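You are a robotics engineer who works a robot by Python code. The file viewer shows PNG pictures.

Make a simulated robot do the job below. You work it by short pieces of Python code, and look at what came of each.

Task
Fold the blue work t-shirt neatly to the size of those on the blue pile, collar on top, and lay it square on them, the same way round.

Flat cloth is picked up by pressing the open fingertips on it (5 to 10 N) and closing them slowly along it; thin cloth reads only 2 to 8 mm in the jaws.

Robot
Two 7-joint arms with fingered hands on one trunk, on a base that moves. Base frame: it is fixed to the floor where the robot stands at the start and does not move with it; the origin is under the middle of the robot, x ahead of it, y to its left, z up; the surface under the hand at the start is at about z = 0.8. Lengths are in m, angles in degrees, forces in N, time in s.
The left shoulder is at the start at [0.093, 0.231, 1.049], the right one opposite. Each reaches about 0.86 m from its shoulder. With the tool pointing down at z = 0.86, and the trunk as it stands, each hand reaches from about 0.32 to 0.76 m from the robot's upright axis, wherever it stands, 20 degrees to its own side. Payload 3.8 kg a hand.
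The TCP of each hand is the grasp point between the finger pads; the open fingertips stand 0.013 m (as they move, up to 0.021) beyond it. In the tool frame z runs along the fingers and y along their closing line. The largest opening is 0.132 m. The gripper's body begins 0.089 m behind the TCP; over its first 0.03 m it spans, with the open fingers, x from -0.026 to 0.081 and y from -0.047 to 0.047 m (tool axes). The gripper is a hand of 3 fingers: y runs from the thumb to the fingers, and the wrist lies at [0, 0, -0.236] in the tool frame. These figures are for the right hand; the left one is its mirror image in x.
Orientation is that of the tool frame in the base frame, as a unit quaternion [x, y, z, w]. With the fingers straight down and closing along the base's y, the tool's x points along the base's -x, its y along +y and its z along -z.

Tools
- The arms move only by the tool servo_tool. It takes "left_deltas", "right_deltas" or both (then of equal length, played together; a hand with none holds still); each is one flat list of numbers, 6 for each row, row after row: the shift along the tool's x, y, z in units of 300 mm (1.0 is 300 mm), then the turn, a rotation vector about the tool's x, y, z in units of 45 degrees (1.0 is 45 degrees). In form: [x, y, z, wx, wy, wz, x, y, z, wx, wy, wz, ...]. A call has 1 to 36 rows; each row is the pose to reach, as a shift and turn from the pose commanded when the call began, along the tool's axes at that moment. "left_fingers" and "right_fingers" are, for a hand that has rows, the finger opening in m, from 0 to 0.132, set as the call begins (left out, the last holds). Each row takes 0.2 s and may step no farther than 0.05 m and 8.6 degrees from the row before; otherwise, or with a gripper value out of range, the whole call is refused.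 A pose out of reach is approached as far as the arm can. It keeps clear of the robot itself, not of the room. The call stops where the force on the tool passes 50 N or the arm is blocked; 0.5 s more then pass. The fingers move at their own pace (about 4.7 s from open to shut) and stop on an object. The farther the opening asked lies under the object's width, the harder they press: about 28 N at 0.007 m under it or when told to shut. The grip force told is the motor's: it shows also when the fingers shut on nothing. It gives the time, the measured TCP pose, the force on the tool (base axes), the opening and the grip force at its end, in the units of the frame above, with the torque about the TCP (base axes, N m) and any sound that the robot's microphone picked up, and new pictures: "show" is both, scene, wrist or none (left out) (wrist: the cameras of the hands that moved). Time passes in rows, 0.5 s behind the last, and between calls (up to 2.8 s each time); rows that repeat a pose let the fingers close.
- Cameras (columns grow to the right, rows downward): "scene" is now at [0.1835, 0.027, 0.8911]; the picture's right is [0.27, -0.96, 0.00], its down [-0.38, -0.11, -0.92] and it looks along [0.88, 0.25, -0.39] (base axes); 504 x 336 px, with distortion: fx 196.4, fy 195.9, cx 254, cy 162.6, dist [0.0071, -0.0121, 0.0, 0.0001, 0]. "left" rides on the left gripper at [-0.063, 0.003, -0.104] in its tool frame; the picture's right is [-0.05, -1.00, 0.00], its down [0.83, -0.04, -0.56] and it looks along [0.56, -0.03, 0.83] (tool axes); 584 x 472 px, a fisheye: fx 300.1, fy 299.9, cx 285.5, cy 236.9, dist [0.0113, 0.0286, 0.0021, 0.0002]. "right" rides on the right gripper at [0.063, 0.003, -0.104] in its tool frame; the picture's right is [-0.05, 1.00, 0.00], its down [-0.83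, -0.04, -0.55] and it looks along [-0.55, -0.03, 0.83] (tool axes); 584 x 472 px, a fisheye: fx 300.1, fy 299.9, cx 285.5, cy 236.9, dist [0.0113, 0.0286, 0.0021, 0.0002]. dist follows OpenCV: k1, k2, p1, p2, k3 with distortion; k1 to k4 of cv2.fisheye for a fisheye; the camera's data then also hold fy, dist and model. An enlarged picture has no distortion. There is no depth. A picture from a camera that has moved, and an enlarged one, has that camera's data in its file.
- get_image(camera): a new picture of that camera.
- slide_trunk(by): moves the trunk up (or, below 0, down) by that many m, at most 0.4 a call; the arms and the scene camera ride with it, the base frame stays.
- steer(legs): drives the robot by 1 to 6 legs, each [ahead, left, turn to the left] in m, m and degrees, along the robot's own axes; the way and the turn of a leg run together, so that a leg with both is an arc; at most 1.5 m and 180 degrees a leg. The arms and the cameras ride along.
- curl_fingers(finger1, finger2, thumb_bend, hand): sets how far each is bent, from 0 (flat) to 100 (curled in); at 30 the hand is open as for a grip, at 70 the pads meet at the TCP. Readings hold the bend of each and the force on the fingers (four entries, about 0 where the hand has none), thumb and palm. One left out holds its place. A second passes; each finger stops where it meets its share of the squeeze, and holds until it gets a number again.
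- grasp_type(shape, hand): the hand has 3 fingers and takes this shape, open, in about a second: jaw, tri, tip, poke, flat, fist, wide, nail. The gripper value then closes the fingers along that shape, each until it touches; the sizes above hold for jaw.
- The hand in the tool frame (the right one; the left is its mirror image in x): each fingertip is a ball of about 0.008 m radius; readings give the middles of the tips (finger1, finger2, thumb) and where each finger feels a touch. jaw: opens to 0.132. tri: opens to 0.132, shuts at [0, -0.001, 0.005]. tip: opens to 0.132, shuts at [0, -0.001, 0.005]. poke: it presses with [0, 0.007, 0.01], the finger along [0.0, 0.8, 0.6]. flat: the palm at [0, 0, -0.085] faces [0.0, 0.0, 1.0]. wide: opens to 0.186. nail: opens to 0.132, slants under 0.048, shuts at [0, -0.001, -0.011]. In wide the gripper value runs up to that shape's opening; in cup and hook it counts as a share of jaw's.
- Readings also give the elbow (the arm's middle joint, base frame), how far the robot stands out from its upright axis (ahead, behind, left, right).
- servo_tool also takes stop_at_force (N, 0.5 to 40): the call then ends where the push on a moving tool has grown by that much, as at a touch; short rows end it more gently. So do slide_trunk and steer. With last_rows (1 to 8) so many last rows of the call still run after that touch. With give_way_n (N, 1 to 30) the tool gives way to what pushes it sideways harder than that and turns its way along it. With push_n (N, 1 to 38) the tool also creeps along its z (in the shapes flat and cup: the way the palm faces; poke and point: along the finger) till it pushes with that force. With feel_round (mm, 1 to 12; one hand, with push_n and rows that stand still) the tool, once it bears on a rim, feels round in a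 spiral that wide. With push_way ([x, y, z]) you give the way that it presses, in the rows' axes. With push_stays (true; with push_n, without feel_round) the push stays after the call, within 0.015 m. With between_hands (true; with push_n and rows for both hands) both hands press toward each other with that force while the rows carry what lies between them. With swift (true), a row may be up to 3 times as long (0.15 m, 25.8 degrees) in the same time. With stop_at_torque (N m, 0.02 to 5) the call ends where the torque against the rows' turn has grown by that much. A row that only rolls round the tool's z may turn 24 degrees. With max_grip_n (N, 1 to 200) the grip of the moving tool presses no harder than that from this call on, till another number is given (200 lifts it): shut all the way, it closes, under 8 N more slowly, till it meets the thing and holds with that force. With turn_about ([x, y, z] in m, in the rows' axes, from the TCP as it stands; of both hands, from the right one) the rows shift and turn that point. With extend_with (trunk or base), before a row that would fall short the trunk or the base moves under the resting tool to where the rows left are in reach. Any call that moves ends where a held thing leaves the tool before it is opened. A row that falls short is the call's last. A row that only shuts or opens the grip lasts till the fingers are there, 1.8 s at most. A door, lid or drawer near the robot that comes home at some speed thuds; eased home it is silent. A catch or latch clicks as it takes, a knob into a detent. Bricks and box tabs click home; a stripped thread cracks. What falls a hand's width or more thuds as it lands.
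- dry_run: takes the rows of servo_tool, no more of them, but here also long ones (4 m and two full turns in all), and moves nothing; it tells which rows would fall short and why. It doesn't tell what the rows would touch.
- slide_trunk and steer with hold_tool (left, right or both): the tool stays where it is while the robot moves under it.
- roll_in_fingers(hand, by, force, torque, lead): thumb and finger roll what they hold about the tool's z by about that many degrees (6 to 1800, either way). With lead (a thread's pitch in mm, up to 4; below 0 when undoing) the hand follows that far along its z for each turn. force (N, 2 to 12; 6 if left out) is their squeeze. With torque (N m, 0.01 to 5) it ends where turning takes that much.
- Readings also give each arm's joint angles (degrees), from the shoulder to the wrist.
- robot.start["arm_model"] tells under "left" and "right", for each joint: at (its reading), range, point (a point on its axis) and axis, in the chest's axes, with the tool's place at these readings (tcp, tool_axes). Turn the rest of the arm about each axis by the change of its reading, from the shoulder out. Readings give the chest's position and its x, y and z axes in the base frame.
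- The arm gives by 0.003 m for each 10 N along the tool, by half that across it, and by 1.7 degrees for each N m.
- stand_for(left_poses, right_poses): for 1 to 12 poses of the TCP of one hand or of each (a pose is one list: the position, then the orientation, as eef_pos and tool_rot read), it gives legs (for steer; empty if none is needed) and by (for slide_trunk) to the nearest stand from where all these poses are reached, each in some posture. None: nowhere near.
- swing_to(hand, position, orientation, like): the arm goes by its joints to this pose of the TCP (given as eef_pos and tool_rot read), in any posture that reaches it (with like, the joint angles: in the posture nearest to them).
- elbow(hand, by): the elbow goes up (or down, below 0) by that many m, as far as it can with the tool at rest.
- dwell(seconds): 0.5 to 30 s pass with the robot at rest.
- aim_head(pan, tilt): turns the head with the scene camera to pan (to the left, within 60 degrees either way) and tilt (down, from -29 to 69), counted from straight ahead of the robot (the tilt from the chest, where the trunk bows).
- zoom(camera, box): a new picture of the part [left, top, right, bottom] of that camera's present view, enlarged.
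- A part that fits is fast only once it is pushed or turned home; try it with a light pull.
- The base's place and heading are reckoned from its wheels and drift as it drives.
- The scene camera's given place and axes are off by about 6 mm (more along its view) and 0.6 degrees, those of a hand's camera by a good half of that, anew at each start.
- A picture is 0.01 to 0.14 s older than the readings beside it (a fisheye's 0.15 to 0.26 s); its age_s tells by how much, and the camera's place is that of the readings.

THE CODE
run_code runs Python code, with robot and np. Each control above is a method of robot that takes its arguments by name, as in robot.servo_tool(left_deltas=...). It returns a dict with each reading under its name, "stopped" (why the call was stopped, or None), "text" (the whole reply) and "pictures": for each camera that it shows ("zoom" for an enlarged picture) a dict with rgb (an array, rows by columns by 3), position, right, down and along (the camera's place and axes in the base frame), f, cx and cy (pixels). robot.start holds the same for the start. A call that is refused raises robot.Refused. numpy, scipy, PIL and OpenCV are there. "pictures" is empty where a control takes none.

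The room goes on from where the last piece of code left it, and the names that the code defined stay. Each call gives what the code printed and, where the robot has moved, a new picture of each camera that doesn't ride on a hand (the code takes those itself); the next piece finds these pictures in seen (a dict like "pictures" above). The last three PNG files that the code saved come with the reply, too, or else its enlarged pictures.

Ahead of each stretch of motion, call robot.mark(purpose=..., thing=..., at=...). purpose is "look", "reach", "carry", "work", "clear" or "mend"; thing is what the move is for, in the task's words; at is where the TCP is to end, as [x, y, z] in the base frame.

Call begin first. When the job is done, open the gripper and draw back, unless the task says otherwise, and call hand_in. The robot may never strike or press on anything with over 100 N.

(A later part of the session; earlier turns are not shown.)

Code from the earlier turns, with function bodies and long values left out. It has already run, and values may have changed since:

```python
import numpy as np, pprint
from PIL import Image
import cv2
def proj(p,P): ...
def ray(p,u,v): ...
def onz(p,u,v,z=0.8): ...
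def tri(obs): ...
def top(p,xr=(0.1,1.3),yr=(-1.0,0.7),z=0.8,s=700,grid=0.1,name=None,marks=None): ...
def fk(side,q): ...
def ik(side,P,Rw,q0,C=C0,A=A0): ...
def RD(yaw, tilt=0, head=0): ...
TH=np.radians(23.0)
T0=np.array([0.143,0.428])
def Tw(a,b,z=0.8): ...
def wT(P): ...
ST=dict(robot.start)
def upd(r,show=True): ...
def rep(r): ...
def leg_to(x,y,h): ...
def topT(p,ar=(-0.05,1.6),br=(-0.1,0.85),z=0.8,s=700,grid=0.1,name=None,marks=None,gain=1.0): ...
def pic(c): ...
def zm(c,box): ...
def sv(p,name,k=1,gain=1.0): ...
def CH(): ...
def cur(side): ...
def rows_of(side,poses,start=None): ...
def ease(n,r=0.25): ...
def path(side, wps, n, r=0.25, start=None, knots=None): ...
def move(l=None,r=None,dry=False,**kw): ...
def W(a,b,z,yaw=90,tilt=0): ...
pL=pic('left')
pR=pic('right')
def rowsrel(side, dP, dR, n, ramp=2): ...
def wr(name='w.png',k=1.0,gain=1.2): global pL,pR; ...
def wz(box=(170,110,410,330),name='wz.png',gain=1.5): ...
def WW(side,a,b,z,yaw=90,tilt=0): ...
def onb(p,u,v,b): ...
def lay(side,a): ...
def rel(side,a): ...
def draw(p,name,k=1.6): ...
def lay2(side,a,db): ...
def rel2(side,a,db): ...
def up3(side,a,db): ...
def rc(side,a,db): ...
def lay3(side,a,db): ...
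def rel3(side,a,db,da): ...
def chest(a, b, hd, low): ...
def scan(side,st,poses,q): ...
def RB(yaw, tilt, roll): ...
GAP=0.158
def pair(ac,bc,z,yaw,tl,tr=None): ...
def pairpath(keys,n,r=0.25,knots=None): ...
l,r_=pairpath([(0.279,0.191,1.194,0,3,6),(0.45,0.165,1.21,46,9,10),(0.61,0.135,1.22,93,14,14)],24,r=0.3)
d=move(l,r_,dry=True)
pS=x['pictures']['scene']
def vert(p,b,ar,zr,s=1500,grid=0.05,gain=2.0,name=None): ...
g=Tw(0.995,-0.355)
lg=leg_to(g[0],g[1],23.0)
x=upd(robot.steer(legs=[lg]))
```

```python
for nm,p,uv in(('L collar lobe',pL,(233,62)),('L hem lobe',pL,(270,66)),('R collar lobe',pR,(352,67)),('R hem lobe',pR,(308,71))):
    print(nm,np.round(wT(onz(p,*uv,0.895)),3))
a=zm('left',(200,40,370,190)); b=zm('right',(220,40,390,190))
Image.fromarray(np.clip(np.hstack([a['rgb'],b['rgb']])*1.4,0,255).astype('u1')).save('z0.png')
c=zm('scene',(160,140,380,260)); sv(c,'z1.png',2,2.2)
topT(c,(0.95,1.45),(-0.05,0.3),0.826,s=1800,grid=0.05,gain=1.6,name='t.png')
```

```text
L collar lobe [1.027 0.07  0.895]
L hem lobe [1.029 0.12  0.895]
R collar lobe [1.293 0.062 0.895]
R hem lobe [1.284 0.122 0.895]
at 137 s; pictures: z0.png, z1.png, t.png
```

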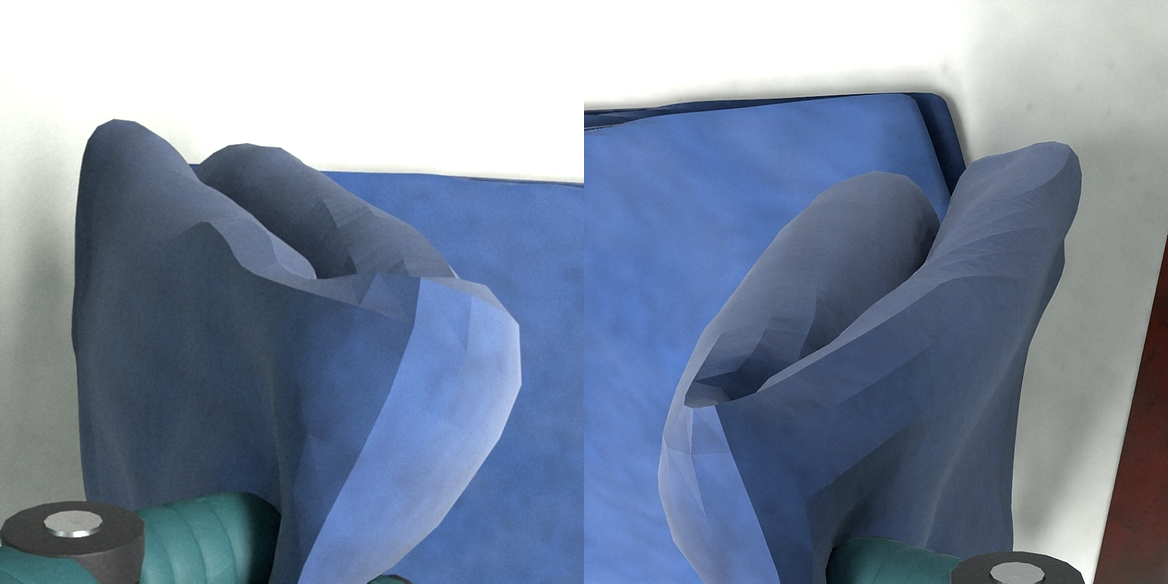

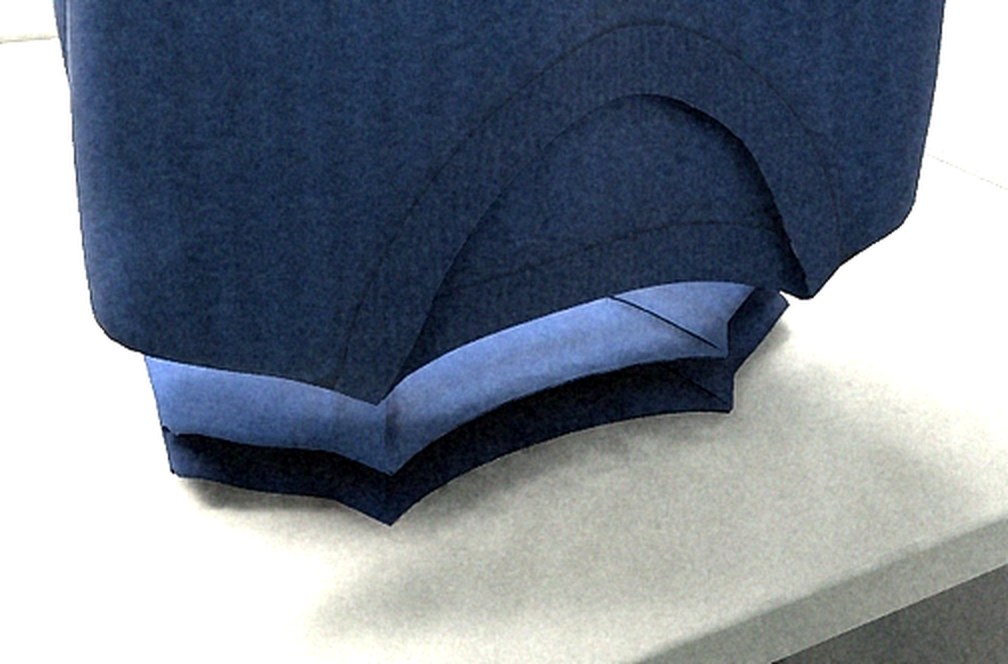

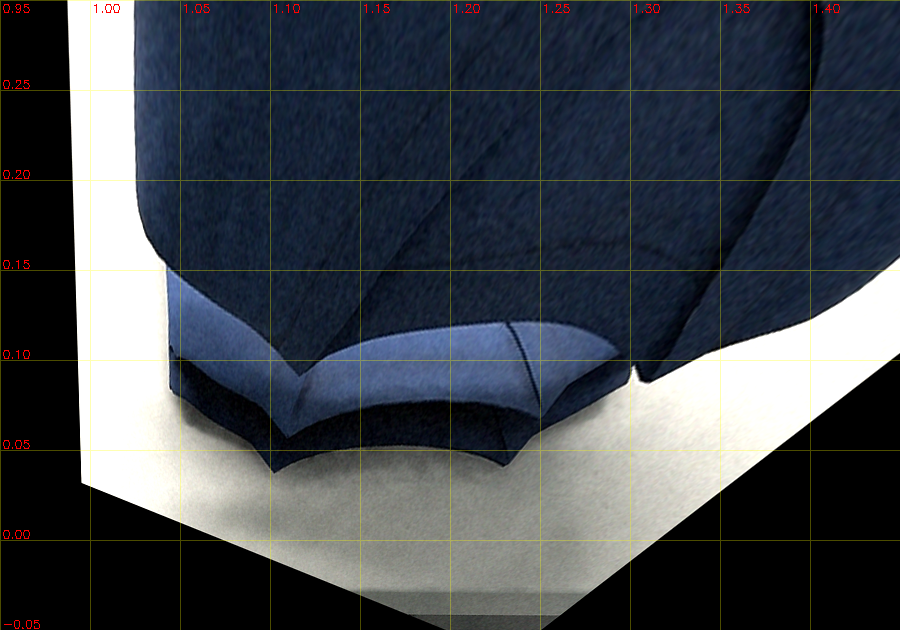

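```python
def aline(b): return 1.179-(b-0.07)*0.053
keys=[(1.161,0.068,1.219,93,14,14),(1.180,0.028,1.178,93,11,11),(aline(0.05),0.05,1.148,93,9,9),(aline(0.13),0.13,1.084,93,7,7),(aline(0.21),0.21,1.02,93,6,6)]
l,r_=pairpath(keys,26,r=0.15)
d=move(l,r_,dry=True)
if 'every row' in d['text']:
    robot.mark(purpose='carry',thing='blue work t-shirt',at=Tw(1.082,0.406,0.858).tolist())
    x=move(l,r_); print(x['stands out']); wr(); wz((150,20,450,300))
    c=zm('scene',(160,60,400,260)); sv(c,'z1.png',2,2.0)
```

```text
every row is in reach
left fingertips at the last pose, as now bent (base frame): [[0.745, -0.491, 1.012], [0.755, -0.513, 1.012], [0.768, -0.493, 1.015]]
right fingertips at the last pose, as now bent (base frame): [[0.825, -0.654, 1.017], [0.814, -0.633, 1.017], [0.836, -0.636, 1.02]]
t 145.0 stopped None
  left abz [1.0931 0.2061 1.0166] F [-0.2, 0.0, -0.2] w 0.0064 g 27.8 q [122.0, 15.4, -90.7, 50.0, -71.3, 83.3, 61.2] elb [ 0.86 -0.    1.26]
  right abz [1.2505 0.2134 1.0228] F [-0.2, -0.1, -0.1] w 0.0035 g 28.0 q [100.7, 65.1, -71.3, 85.3, 94.8, -90.5, -139.7] elb [ 1.43 -0.05  1.23]
[0.61, 0.28, 0.31, 0.5]
at 146 s; pictures: scene, w.png, wz.png, z1.png
```

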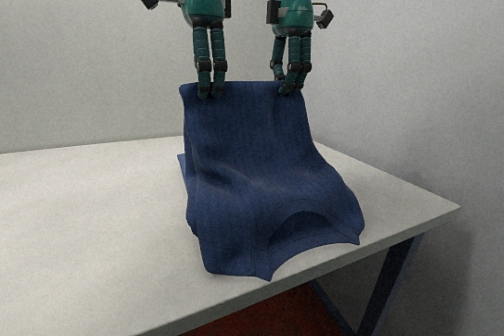

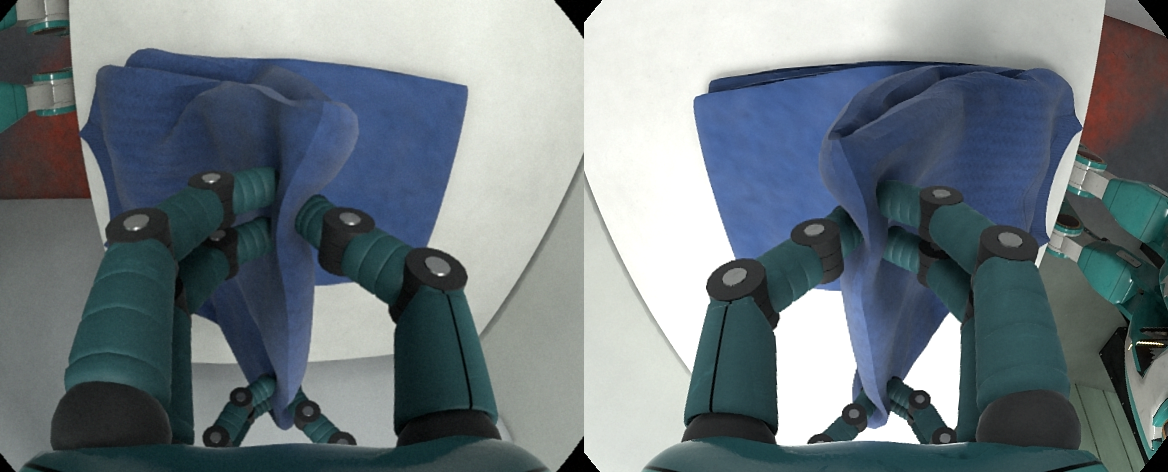

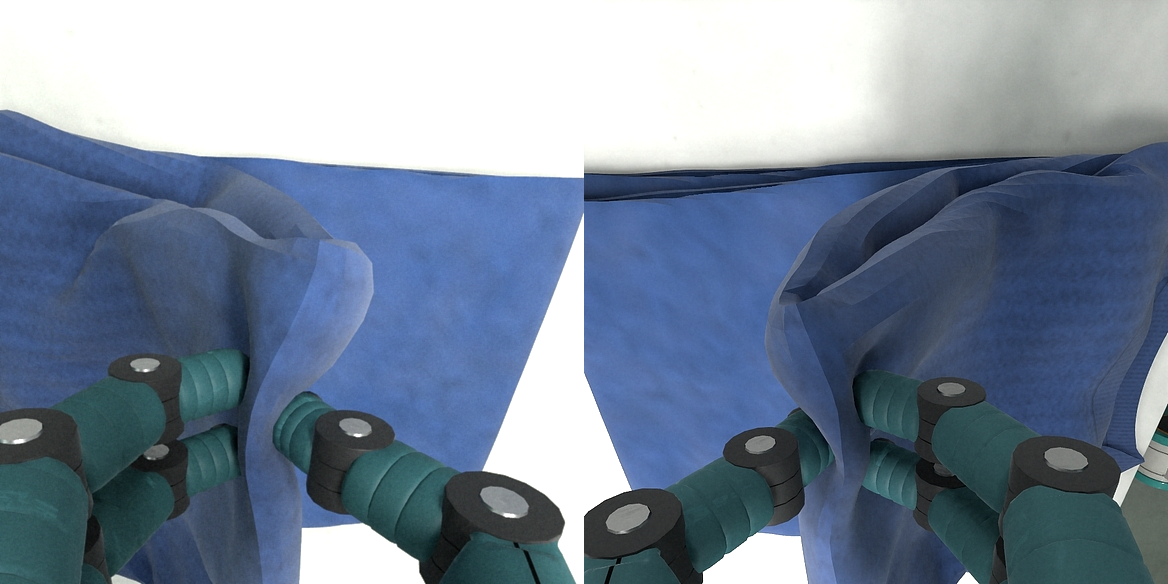

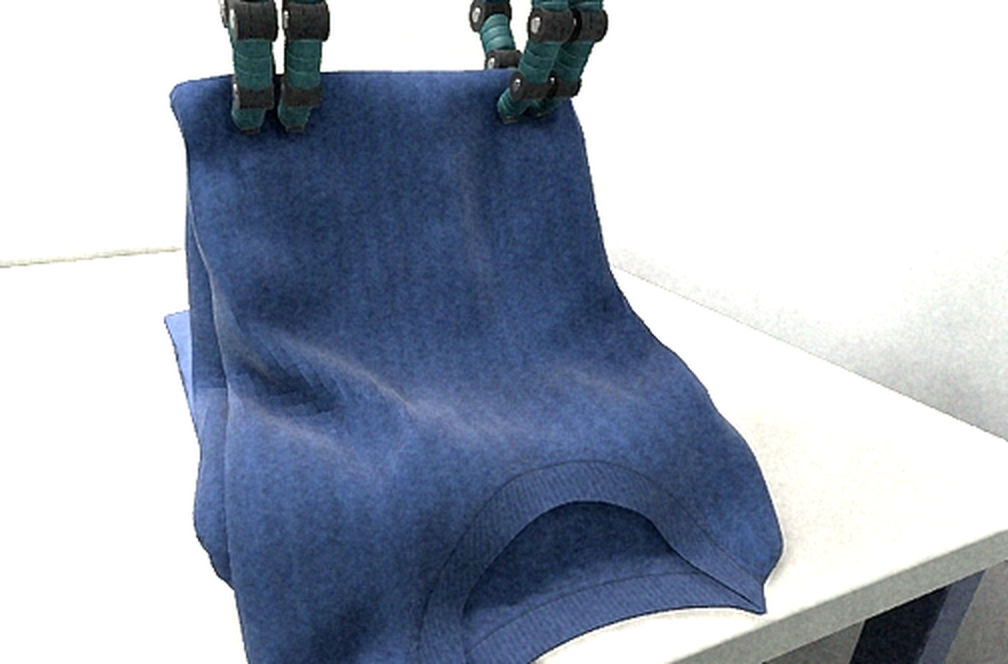

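```python
st=(1.02,-0.195,-10,0.67)
ql=scan('left',st,[(1.093,0.206,1.02,93,6),(1.082,0.406,0.858,93,-10),(1.082,0.43,0.86,93,-6)],np.array(ST['left_joint angles']))
qr=scan('right',st,[(1.25,0.213,1.02,93,6),(1.24,0.414,0.858,93,-10),(1.24,0.438,0.86,93,-6)],np.array(ST['right_joint angles']))
st=(1.035,-0.195,-6,0.8)
ql=scan('left',st,[(1.093,0.206,1.02,93,6),(1.082,0.406,0.858,93,-10),(1.082,0.43,0.86,93,-6)],np.array(ST['left_joint angles']))
qr=scan('right',st,[(1.25,0.213,1.02,93,6),(1.24,0.414,0.858,93,-10),(1.24,0.438,0.86,93,-6)],np.array(ST['right_joint angles']))
g=Tw(1.028,-0.195); lg=leg_to(g[0],g[1],23.0-8); print(lg)
x=upd(robot.steer(legs=[lg],hold_tool='both')); print(x['robot x, y, heading'],wT(np.r_[x['robot x, y, heading'][:2],0]),x['stands out'])
wr()
```

```text
left (1.02, -0.195, -10, 0.67) (1.093, 0.206, 1.02, 93, 6) [144, 47, -84, 107, -65, 87, 102] err 0.0 0.0 elb [0.79 0.2  1.26]
left (1.02, -0.195, -10, 0.67) (1.082, 0.406, 0.858, 93, -10) [120, 30, -90, 49, -68, 90, 55] err 0.0 0.0 elb [0.86 0.24 1.11]
left (1.02, -0.195, -10, 0.67) (1.082, 0.43, 0.86, 93, -6) [120, 29, -90, 44, -70, 89, 53] err 0.0 0.0 elb [0.87 0.24 1.11]
right (1.02, -0.195, -10, 0.67) (1.25, 0.213, 1.02, 93, 6) [115, 69, -54, 115, 106, -105, -117] err 0.0 0.0 elb [1.5  0.06 1.16]
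right (1.02, -0.195, -10, 0.67) (1.24, 0.414, 0.858, 93, -10) [113, 28, -71, 34, 91, -101, -162] err 0.0 0.0 elb [1.32 0.17 1.08]
right (1.02, -0.195, -10, 0.67) (1.24, 0.438, 0.86, 93, -6) [115, 25, -72, 26, 90, -97, -167] err 0.0 0.0 elb [1.29 0.17 1.09]
left (1.035, -0.195, -6, 0.8) (1.093, 0.206, 1.02, 93, 6) [146, 46, -81, 105, -64, 89, 99] err 0.0 0.0 elb [0.79 0.19 1.25]
left (1.035, -0.195, -6, 0.8) (1.082, 0.406, 0.858, 93, -10) [123, 27, -88, 45, -68, 93, 53] err 0.0 0.0 elb [0.87 0.23 1.1 ]
left (1.035, -0.195, -6, 0.8) (1.082, 0.43, 0.86, 93, -6) [124, 25, -89, 41, -70, 91, 50] err 0.0 0.0 elb [0.88 0.23 1.1 ]
right (1.035, -0.195, -6, 0.8) (1.25, 0.213, 1.02, 93, 6) [123, 74, -59, 118, 111, -103, -113] err 0.0 0.0 elb [1.51 0.07 1.16]
right (1.035, -0.195, -6, 0.8) (1.24, 0.414, 0.858, 93, -10) [115, 39, -74, 49, 97, -101, -153] err 0.0 0.0 elb [1.36 0.18 1.08]
right (1.035, -0.195, -6, 0.8) (1.24, 0.438, 0.86, 93, -6) [116, 37, -75, 45, 95, -98, -156] err 0.0 0.0 elb [1.35 0.18 1.08]
[0.16072333948809017, -0.01537716846322349, -8.2]
t 152.1 stopped None
  left abz [1.0951 0.2038 1.017 ] F [0.1, -0.2, -0.5] w 0.0064 g 28.1 q [128.3, 41.0, -92.6, 107.0, -71.9, 74.6, 99.4] elb [0.81 0.18 1.32]
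  right abz [1.2536 0.211  1.0231] F [-0.4, 0.0, -0.4] w 0.0035 g 28.3 q [102.5, 68.4, -68.6, 117.1, 98.6, -89.8, -118.6] elb [1.51 0.03 1.24]
[0.3653, -0.5921, 14.4] [ 1.02586653 -0.1939566   0.        ] [0.48, 0.28, 0.34, 0.51]
at 152 s; pictures: scene, w.png
```

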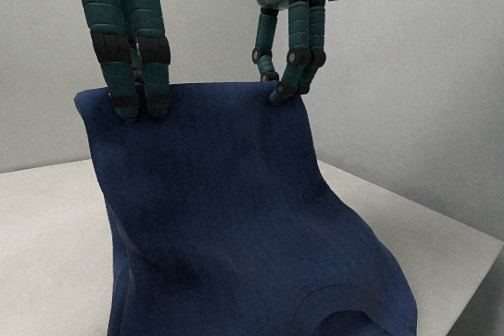

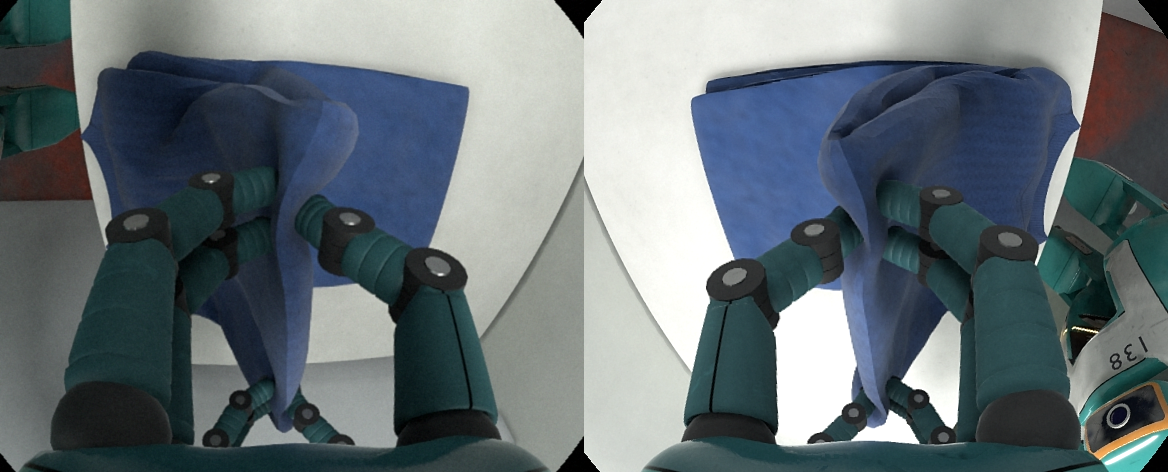

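```python
wr()
Image.fromarray(np.hstack([topT(p,(0.95,1.45),(-0.05,0.55),0.826,s=1100,grid=0.05,gain=1.1) for p in (pL,pR)])).save('t.png')
pl,_=cur('left');pr,_=cur('right'); print(wT(pl),wT(pr),ST['trunk travel left (down, up)'],ST['chest position'])
cm=(wT(pl)+wT(pr))/2
keys=[(cm[0],cm[1],cm[2],93,6,6),(aline(0.31),0.31,0.94,93,-2,-2),(aline(0.41),0.41,0.862,93,-10,-10)]
l,r_=pairpath(keys,18,r=0.2)
d=move(l,r_,dry=True)
a=zm('right',(430,120,584,440)); sv(a,'z0.png',1.5,1.3)
```

```text
[1.09509172 0.20381596 1.017     ] [1.25358104 0.21095692 1.0231    ] [-0.453, 0.029] [0.3727, -0.5926, 1.1577]
left hand would fall short: row 18 (row 18: the arm is stretched; short by 0.003 m and 0.0 degrees; the last pose is in reach with the trunk moved by -0.15 m; with extend_with the robot looks for a place from which the rows are in reach)
right hand would fall short: row 16, 17, 18 (row 16: joint 7 at its end (1 is at the shoulder); short by 0.004 m and 0.0 degrees; the last pose is in reach with the trunk moved by -0.05 m; with extend_with the robot looks for a place from which the rows are in reach)
left fingertips at the last pose, as now bent (base frame): [[0.924, -0.403, 0.857], [0.935, -0.425, 0.856], [0.946, -0.406, 0.854]]
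right fingertips at the last pose, as now bent (base frame): [[1.005, -0.567, 0.861], [0.993, -0.546, 0.862], [1.015, -0.548, 0.859]]
at 156 s; pictures: scene, w.png, t.png, z0.png
```

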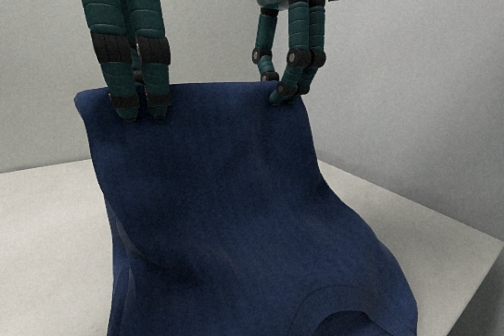

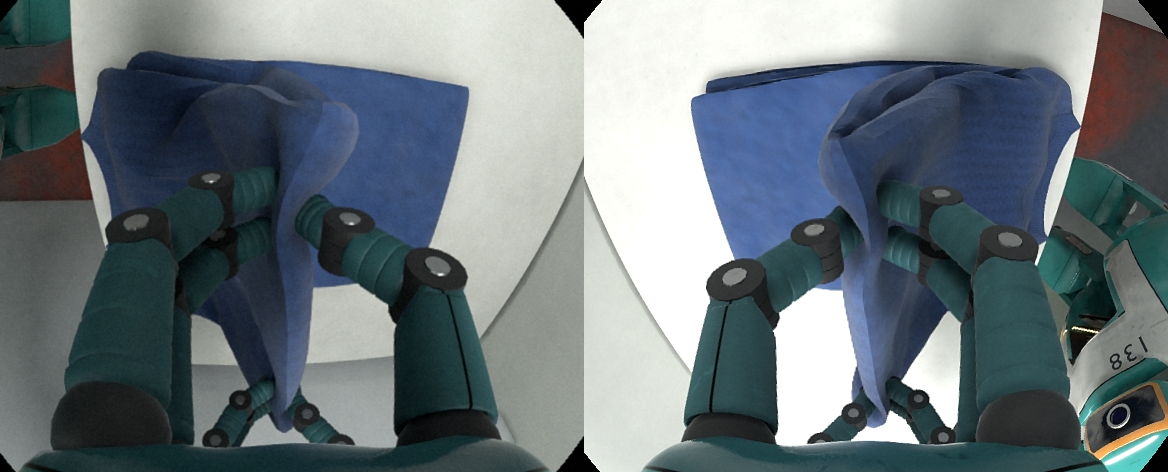

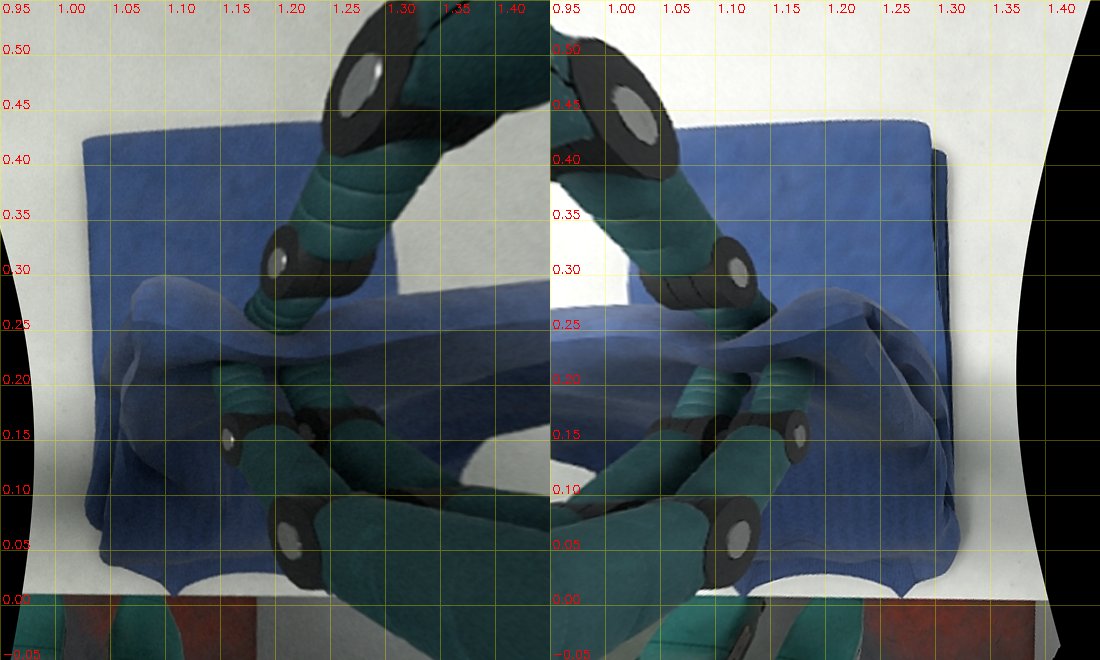

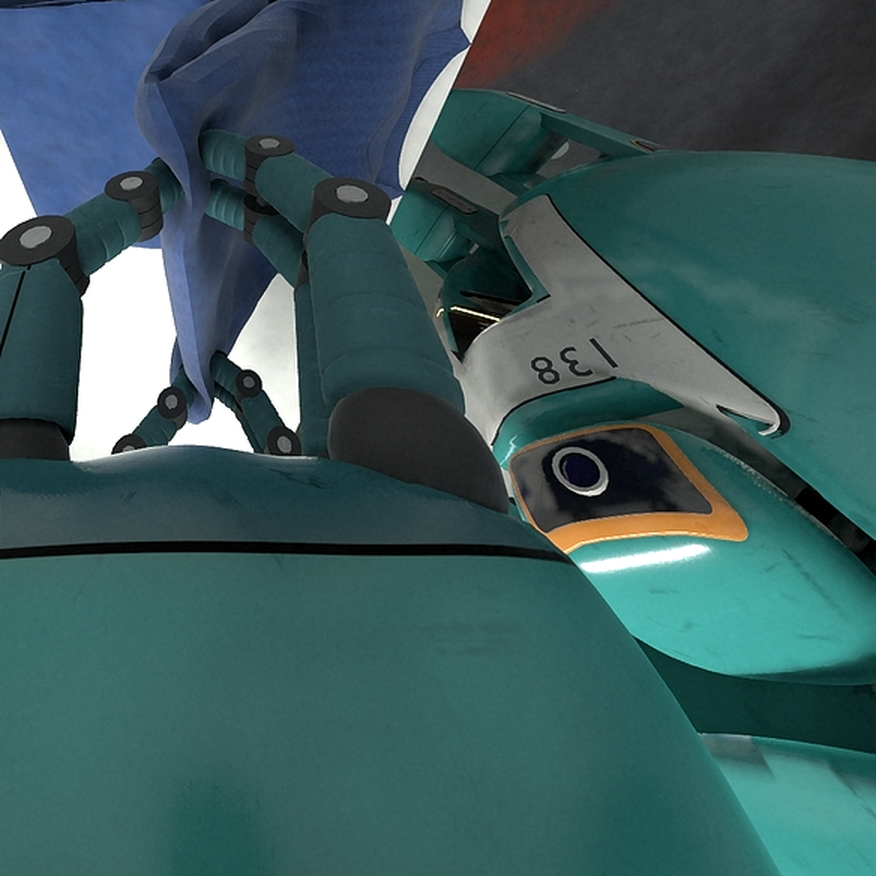

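```python
def aline(b): return 1.181-(b-0.07)*0.053
keys=[(cm[0],cm[1],cm[2],93,6,6),(aline(0.315),0.315,0.94,93,1,1),(aline(0.406),0.406,0.863,93,-4,-4)]
l,r_=pairpath(keys,20,r=0.2)
d=move(l,r_,dry=True)
if 'every row' in d['text']:
    robot.mark(purpose='carry',thing='blue work t-shirt',at=Tw(1.084,0.402,0.86).tolist())
    x=move(l,r_); print(x['stands out']); wr(); 
    Image.fromarray(np.hstack([topT(p,(0.95,1.40),(0.0,0.5),0.835,s=1250,grid=0.05,gain=1.2) for p in (pL,pR)])).save('t.png')
    wz((130,20,470,330))
```

```text
every row is in reach
left fingertips at the last pose, as now bent (base frame): [[0.922, -0.407, 0.856], [0.932, -0.429, 0.855], [0.944, -0.409, 0.856]]
right fingertips at the last pose, as now bent (base frame): [[1.002, -0.571, 0.861], [0.991, -0.549, 0.861], [1.013, -0.552, 0.861]]
t 163.5 stopped None
  left abz [1.0835 0.402  0.861 ] F [-2.0, -0.9, 4.4] w 0.0064 g 28.1 q [104.1, 20.3, -94.5, 40.8, -70.6, 78.8, 50.7] elb [0.88 0.2  1.16]
  right abz [1.2419 0.4099 0.8669] F [-2.2, -0.9, 2.8] w 0.0035 g 27.9 q [97.1, 25.5, -76.4, 35.4, 91.4, -87.1, -161.7] elb [1.32 0.14 1.14]
[0.7, 0.28, 0.3, 0.32]
at 164 s; pictures: scene, w.png, t.png, wz.png
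```

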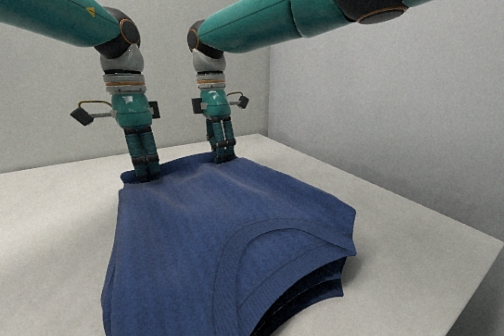

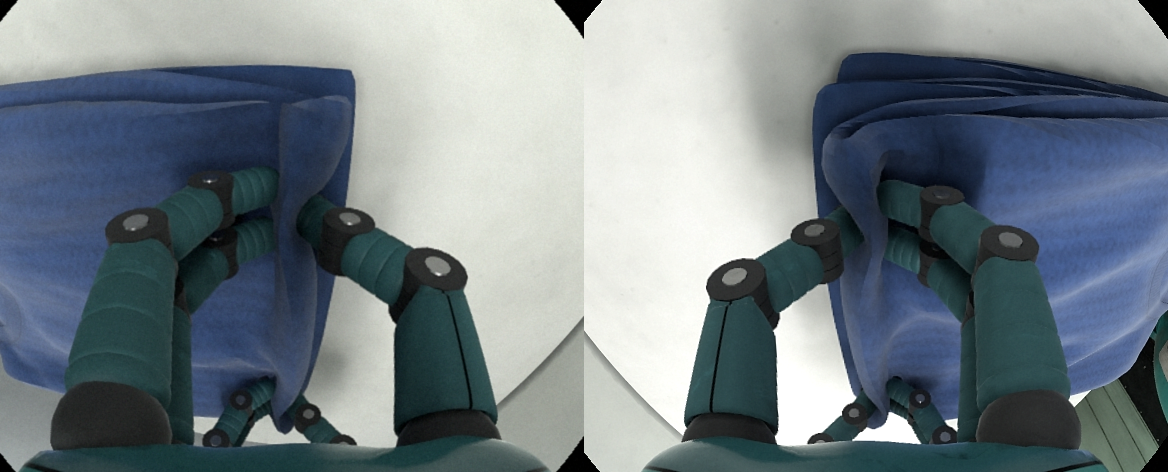

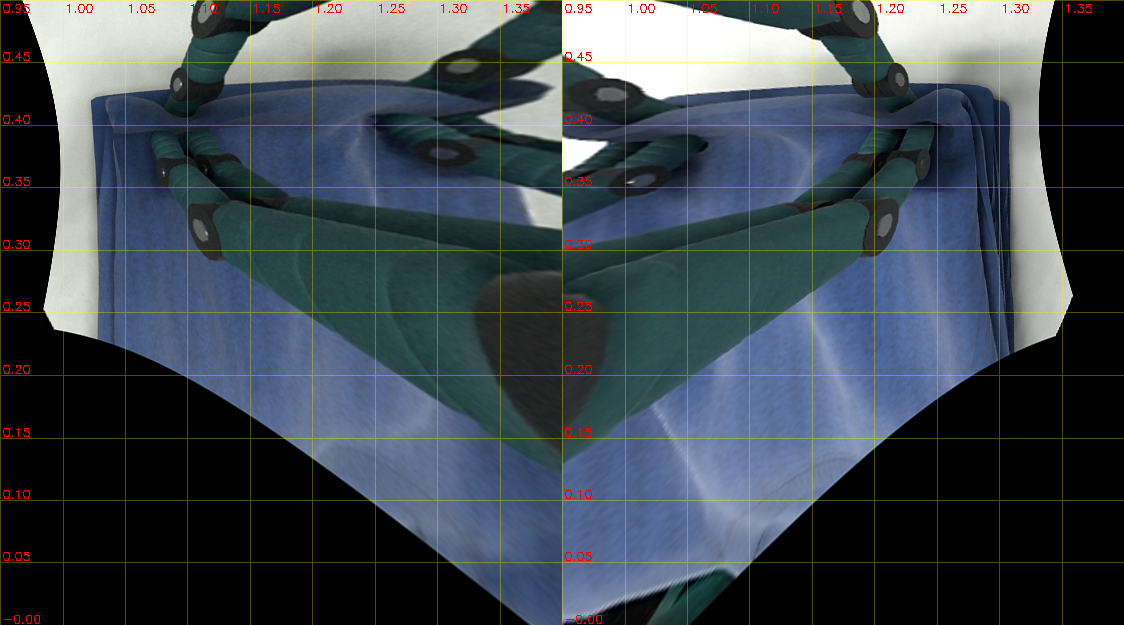

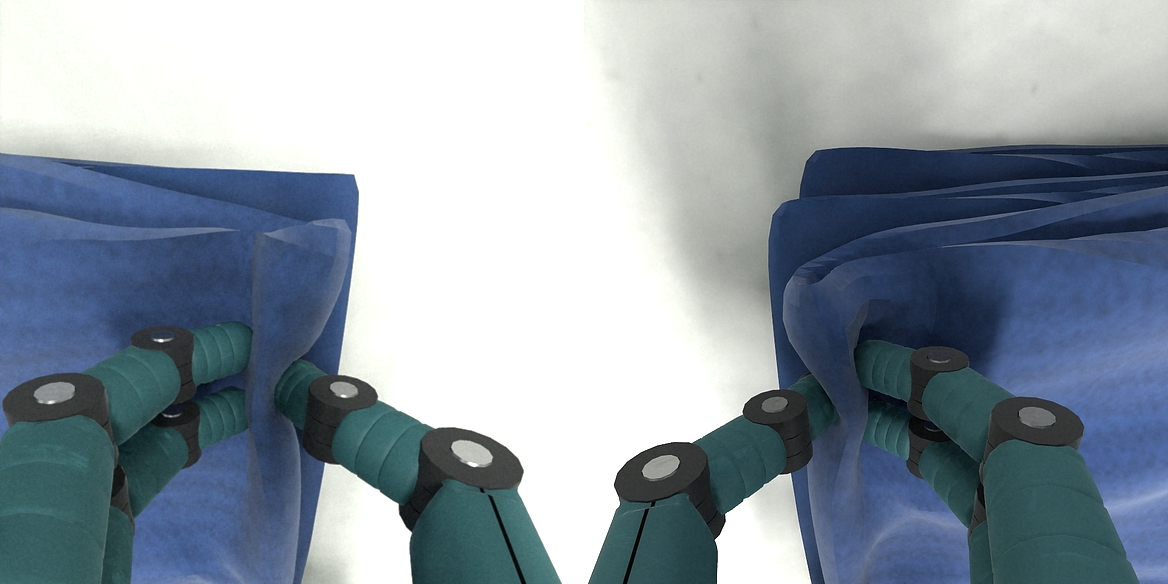

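```python
x=upd(robot.aim_head(pan=-22,tilt=42),False); pS=x['pictures']['scene']
c=zm('scene',(80,60,400,320)); sv(c,'z1.png',2,1.8)
topT(pS,(0.95,1.45),(-0.05,0.5),0.85,s=1600,grid=0.05,gain=1.5,name='t.png')
```

```text
at 165 s; pictures: scene, z1.png, t.png
```

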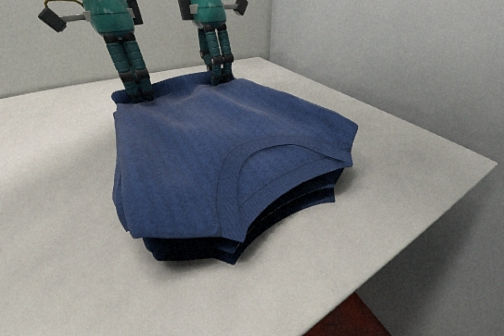

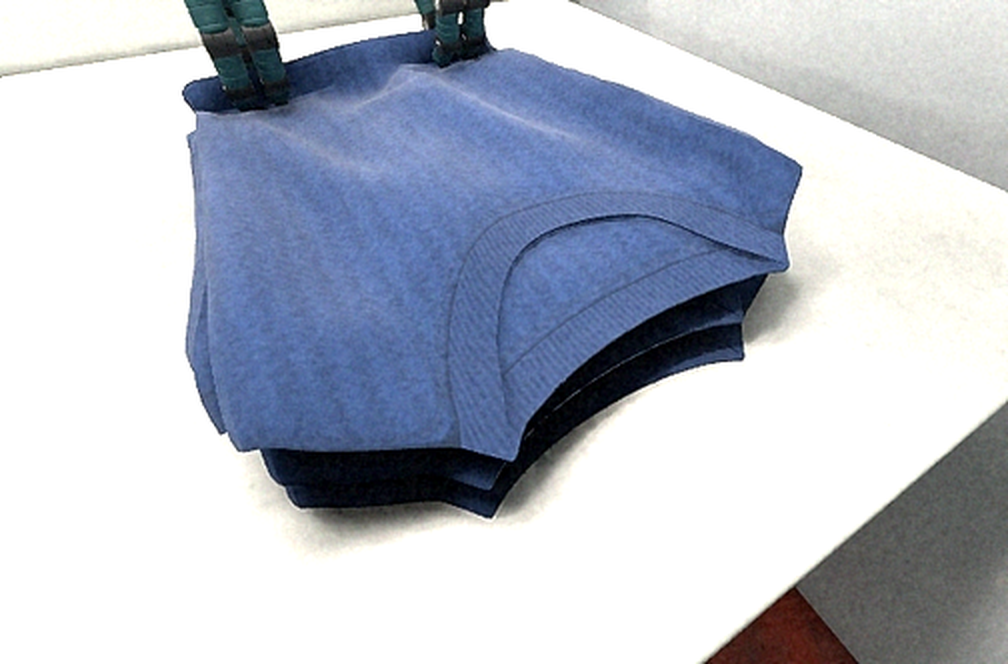

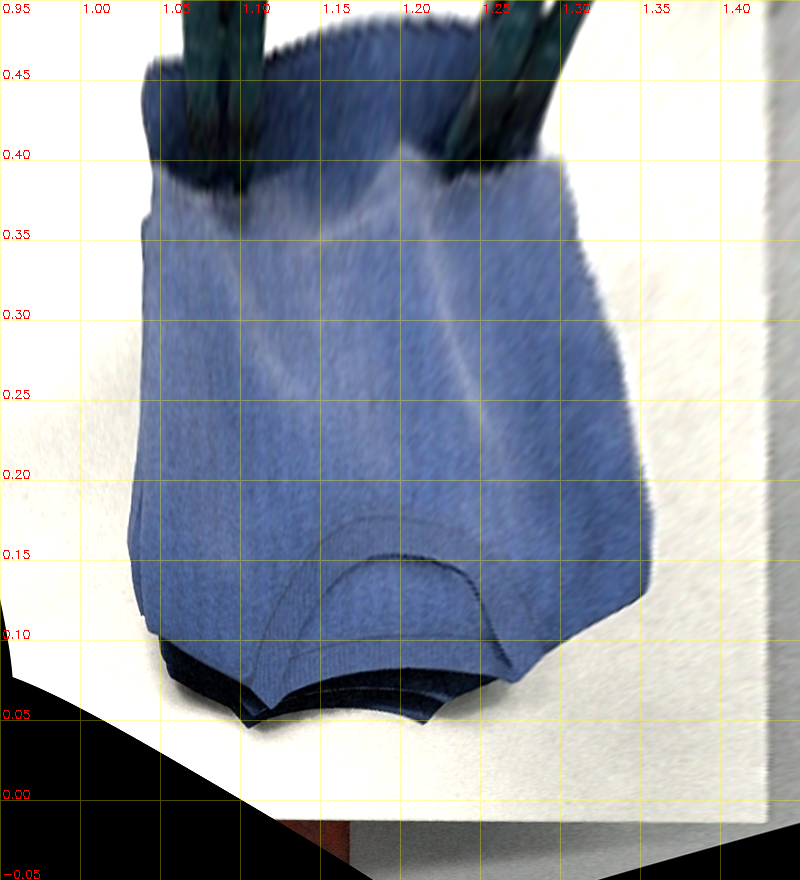

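```python
keys=[(aline(0.406),0.406,0.864,93,-4,-4),(aline(0.408),0.408,0.872,93,-4,-4),(aline(0.426),0.426,0.875,93,-1,-1),(aline(0.43),0.43,0.905,93,3,3),(aline(0.33),0.33,1.04,93,4,4)]
l,r_=pairpath(keys,21,r=0.05,knots=[0,0.09,0.42,0.58,1])
d=move(l,r_,dry=True)
if 'every row' in d['text']:
    robot.mark(purpose='clear',thing='blue work t-shirt',at=Tw(1.088,0.326,1.04).tolist())
    x=move(l,r_,left_fingers=0.06,right_fingers=0.06); wr()
    Image.fromarray(np.hstack([topT(p,(0.95,1.40),(0.0,0.5),0.845,s=1250,grid=0.05,gain=1.2) for p in (pL,pR)])).save('t.png')
    c=zm('scene',(80,50,400,310)); sv(c,'z1.png',2,1.8)
```

```text
every row is in reach
left fingertips at the last pose, as now bent (base frame): [[0.854, -0.442, 1.031], [0.865, -0.463, 1.03], [0.877, -0.444, 1.033]]
right fingertips at the last pose, as now bent (base frame): [[0.935, -0.604, 1.036], [0.924, -0.583, 1.036], [0.946, -0.586, 1.038]]
t 169.4 stopped None
  left abz [1.0895 0.3268 1.0357] F [-0.3, 0.1, 0.1] w 0.0603 g 0.0 q [124.1, 38.2, -92.9, 79.1, -68.6, 81.6, 75.1] elb [0.82 0.19 1.3 ]
  right abz [1.2476 0.3352 1.0417] F [-0.1, -0.1, -0.3] w 0.0603 g 0.1 q [107.6, 52.2, -72.0, 81.5, 97.8, -94.3, -138.3] elb [1.44 0.09 1.24]
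at 169 s; pictures: scene, w.png, t.png, z1.png
```

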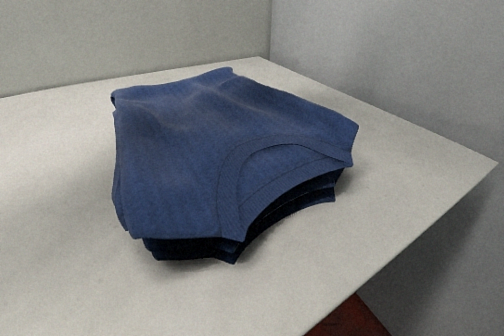

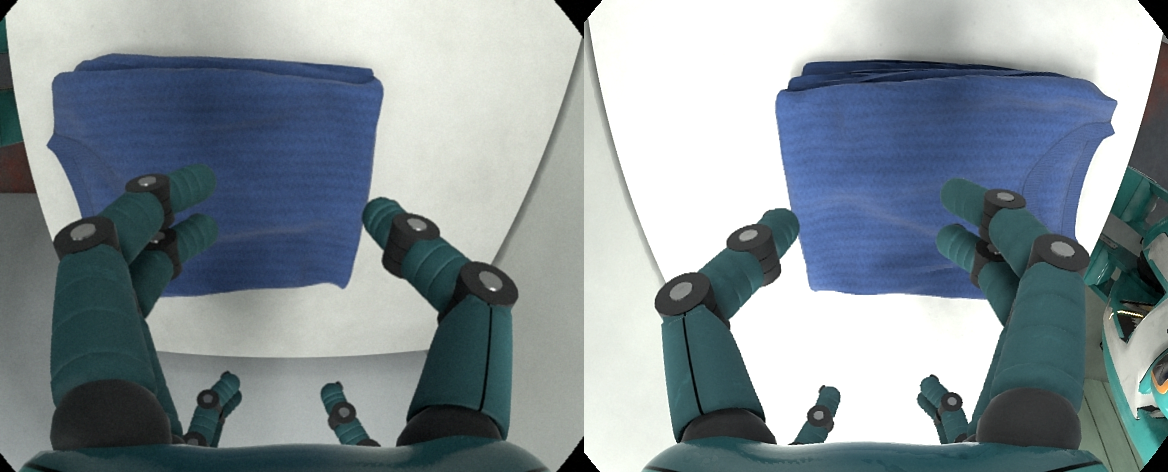

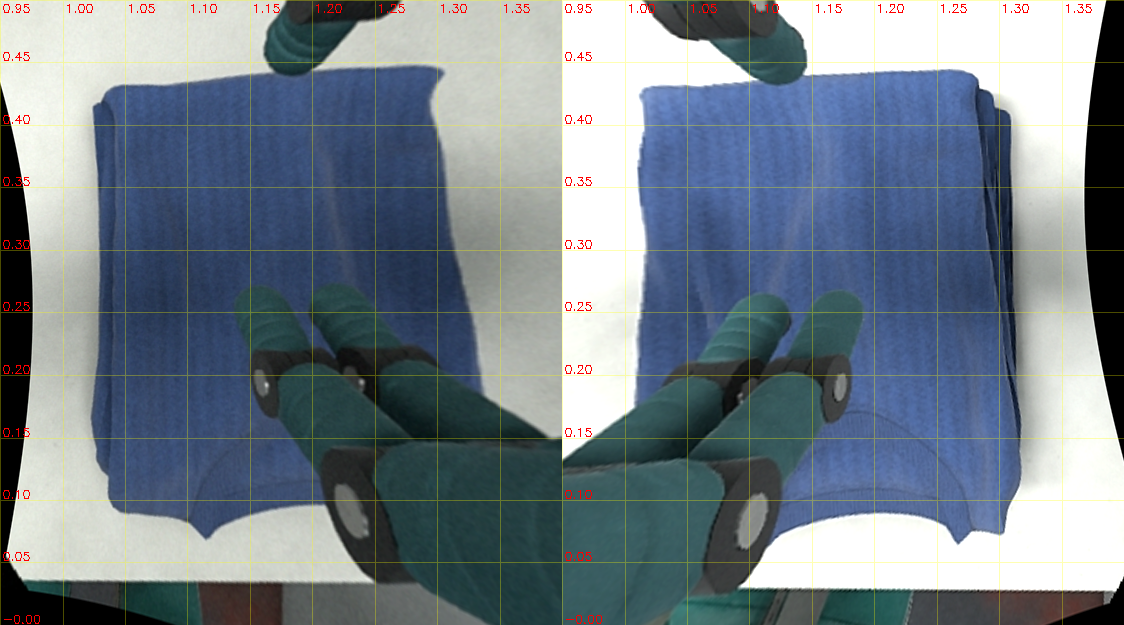

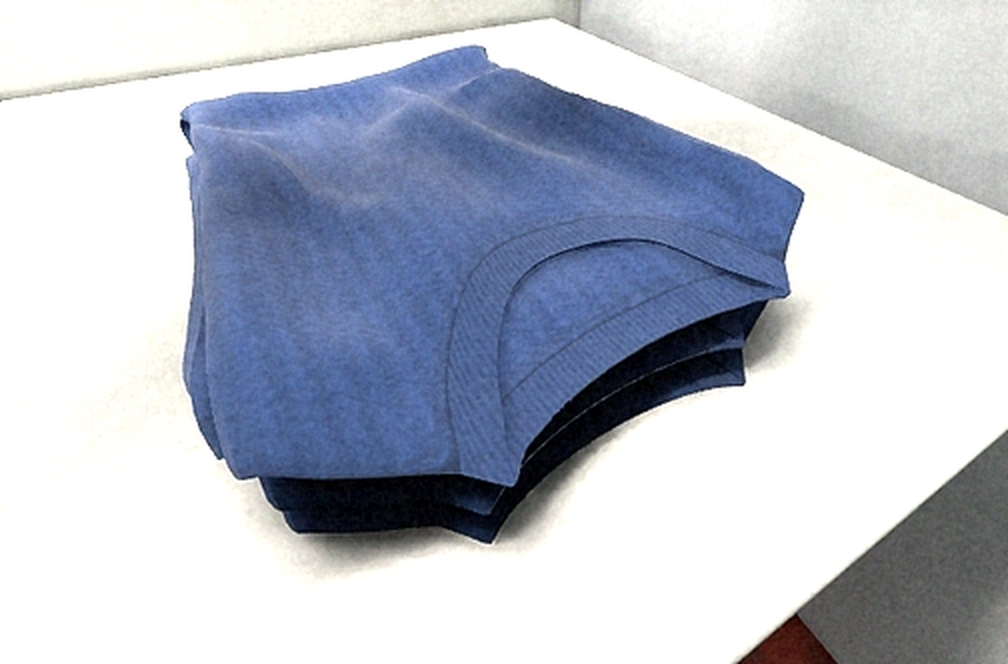

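```python
pS=pic('scene')
pts={'far left':[(pL,381,84),(pR,812-584,289),(pS,112,94)],
     'far right':[(pL,347,287),(pR,779-584,95),(pS,233,68)],
     'left collar tip':[(pL,47,146),(pS,243,241)],
     'right collar tip':[(pR,1114-584,132),(pS,352,165)],
     'left shoulder':[(pL,54,77),(pS,134,238)]}
for k,o in pts.items():
    X,res=tri(o); print(k,np.round(wT(X),3),res)
a=zm('left',(30,30,400,130)); b=zm('right',(180,35,550,150))
Image.fromarray(np.clip(np.vstack([a['rgb'],b['rgb']])*1.4,0,255).astype('u1')).resize((1168,2*(a['rgb'].shape[0]+b['rgb'].shape[0]))).save('z0.png')
c=zm('right',(440,55,550,165)); d=zm('left',(30,40,140,170))
Image.fromarray(np.clip(np.hstack([d['rgb'],c['rgb']])*1.5,0,255).astype('u1')).save('z1.png')
Image.fromarray(np.hstack([topT(p,(0.95,1.40),(0.0,0.5),0.86,s=1250,grid=0.05,gain=1.2) for p in (pL,pR)])).save('t.png')
```

```text
far left [1.038 0.421 0.862] [0.0019 0.0048 0.0063]
far right [1.285 0.433 0.864] [0.006  0.0062 0.0088]
left collar tip [1.12  0.063 0.837] [0.0019 0.0019]
right collar tip [1.268 0.072 0.853] [0.0001 0.0001]
left shoulder [1.042 0.102 0.854] [0.0024 0.0024]
at 169 s; pictures: z1.png, t.png
```

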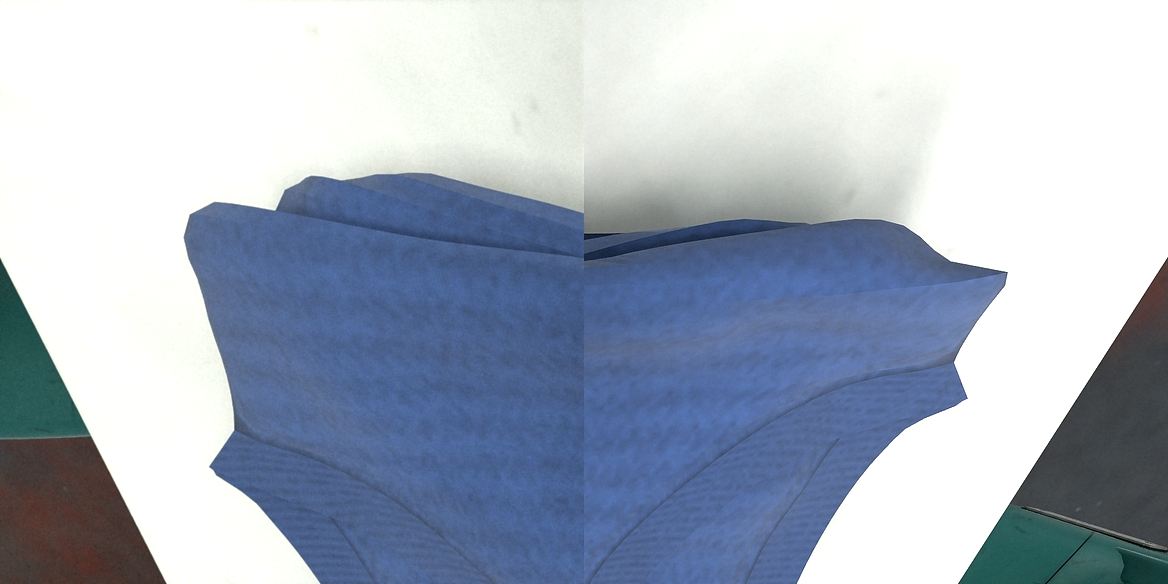

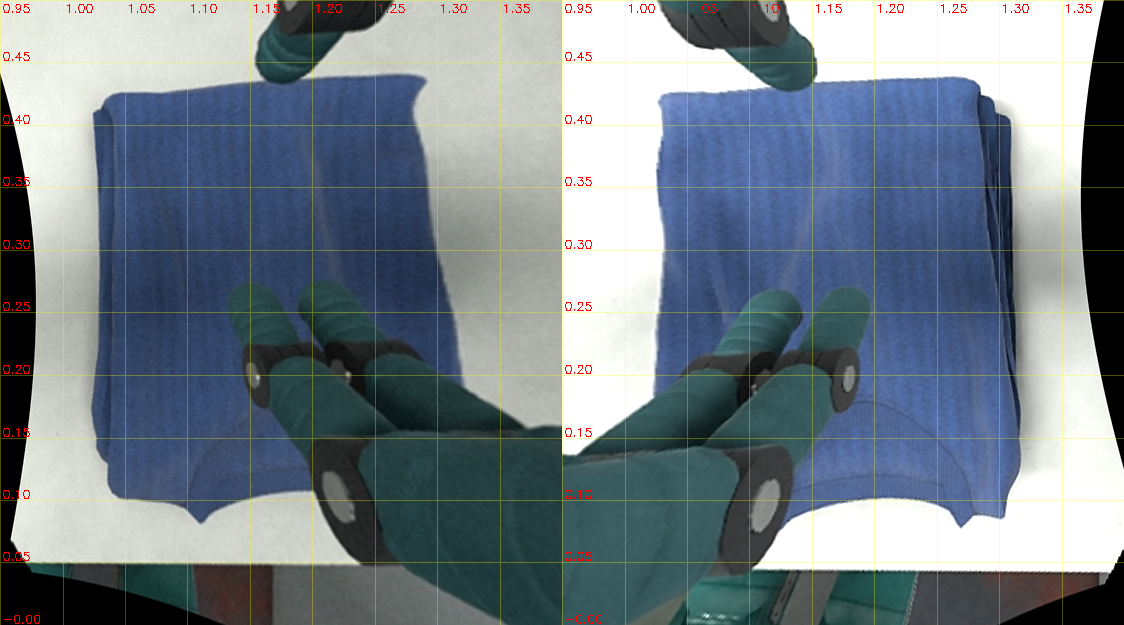

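```python
robot.mark(purpose='clear',thing='blue work t-shirt',at=Tw(1.065,0.17,1.04).tolist())
x=upd(robot.steer(legs=[[-0.16,0,0]])); wr()
c=zm('scene',(130,40,370,210)); sv(c,'z1.png',2,1.7)
```

```text
t 171.4 stopped None
  left abz [1.0682 0.1689 1.0351] F [-0.1, 0.2, -0.1] w 0.0603 g 0.1 q [124.2, 38.1, -93.0, 79.2, -68.8, 81.6, 75.3] elb [0.79 0.03 1.3 ]
  right abz [1.2263 0.1766 1.0412] F [0.0, -0.3, -0.2] w 0.0603 g 0.1 q [107.5, 52.4, -71.9, 81.8, 97.8, -94.0, -138.3] elb [ 1.42 -0.07  1.24]
at 171 s; pictures: scene, w.png, z1.png
```

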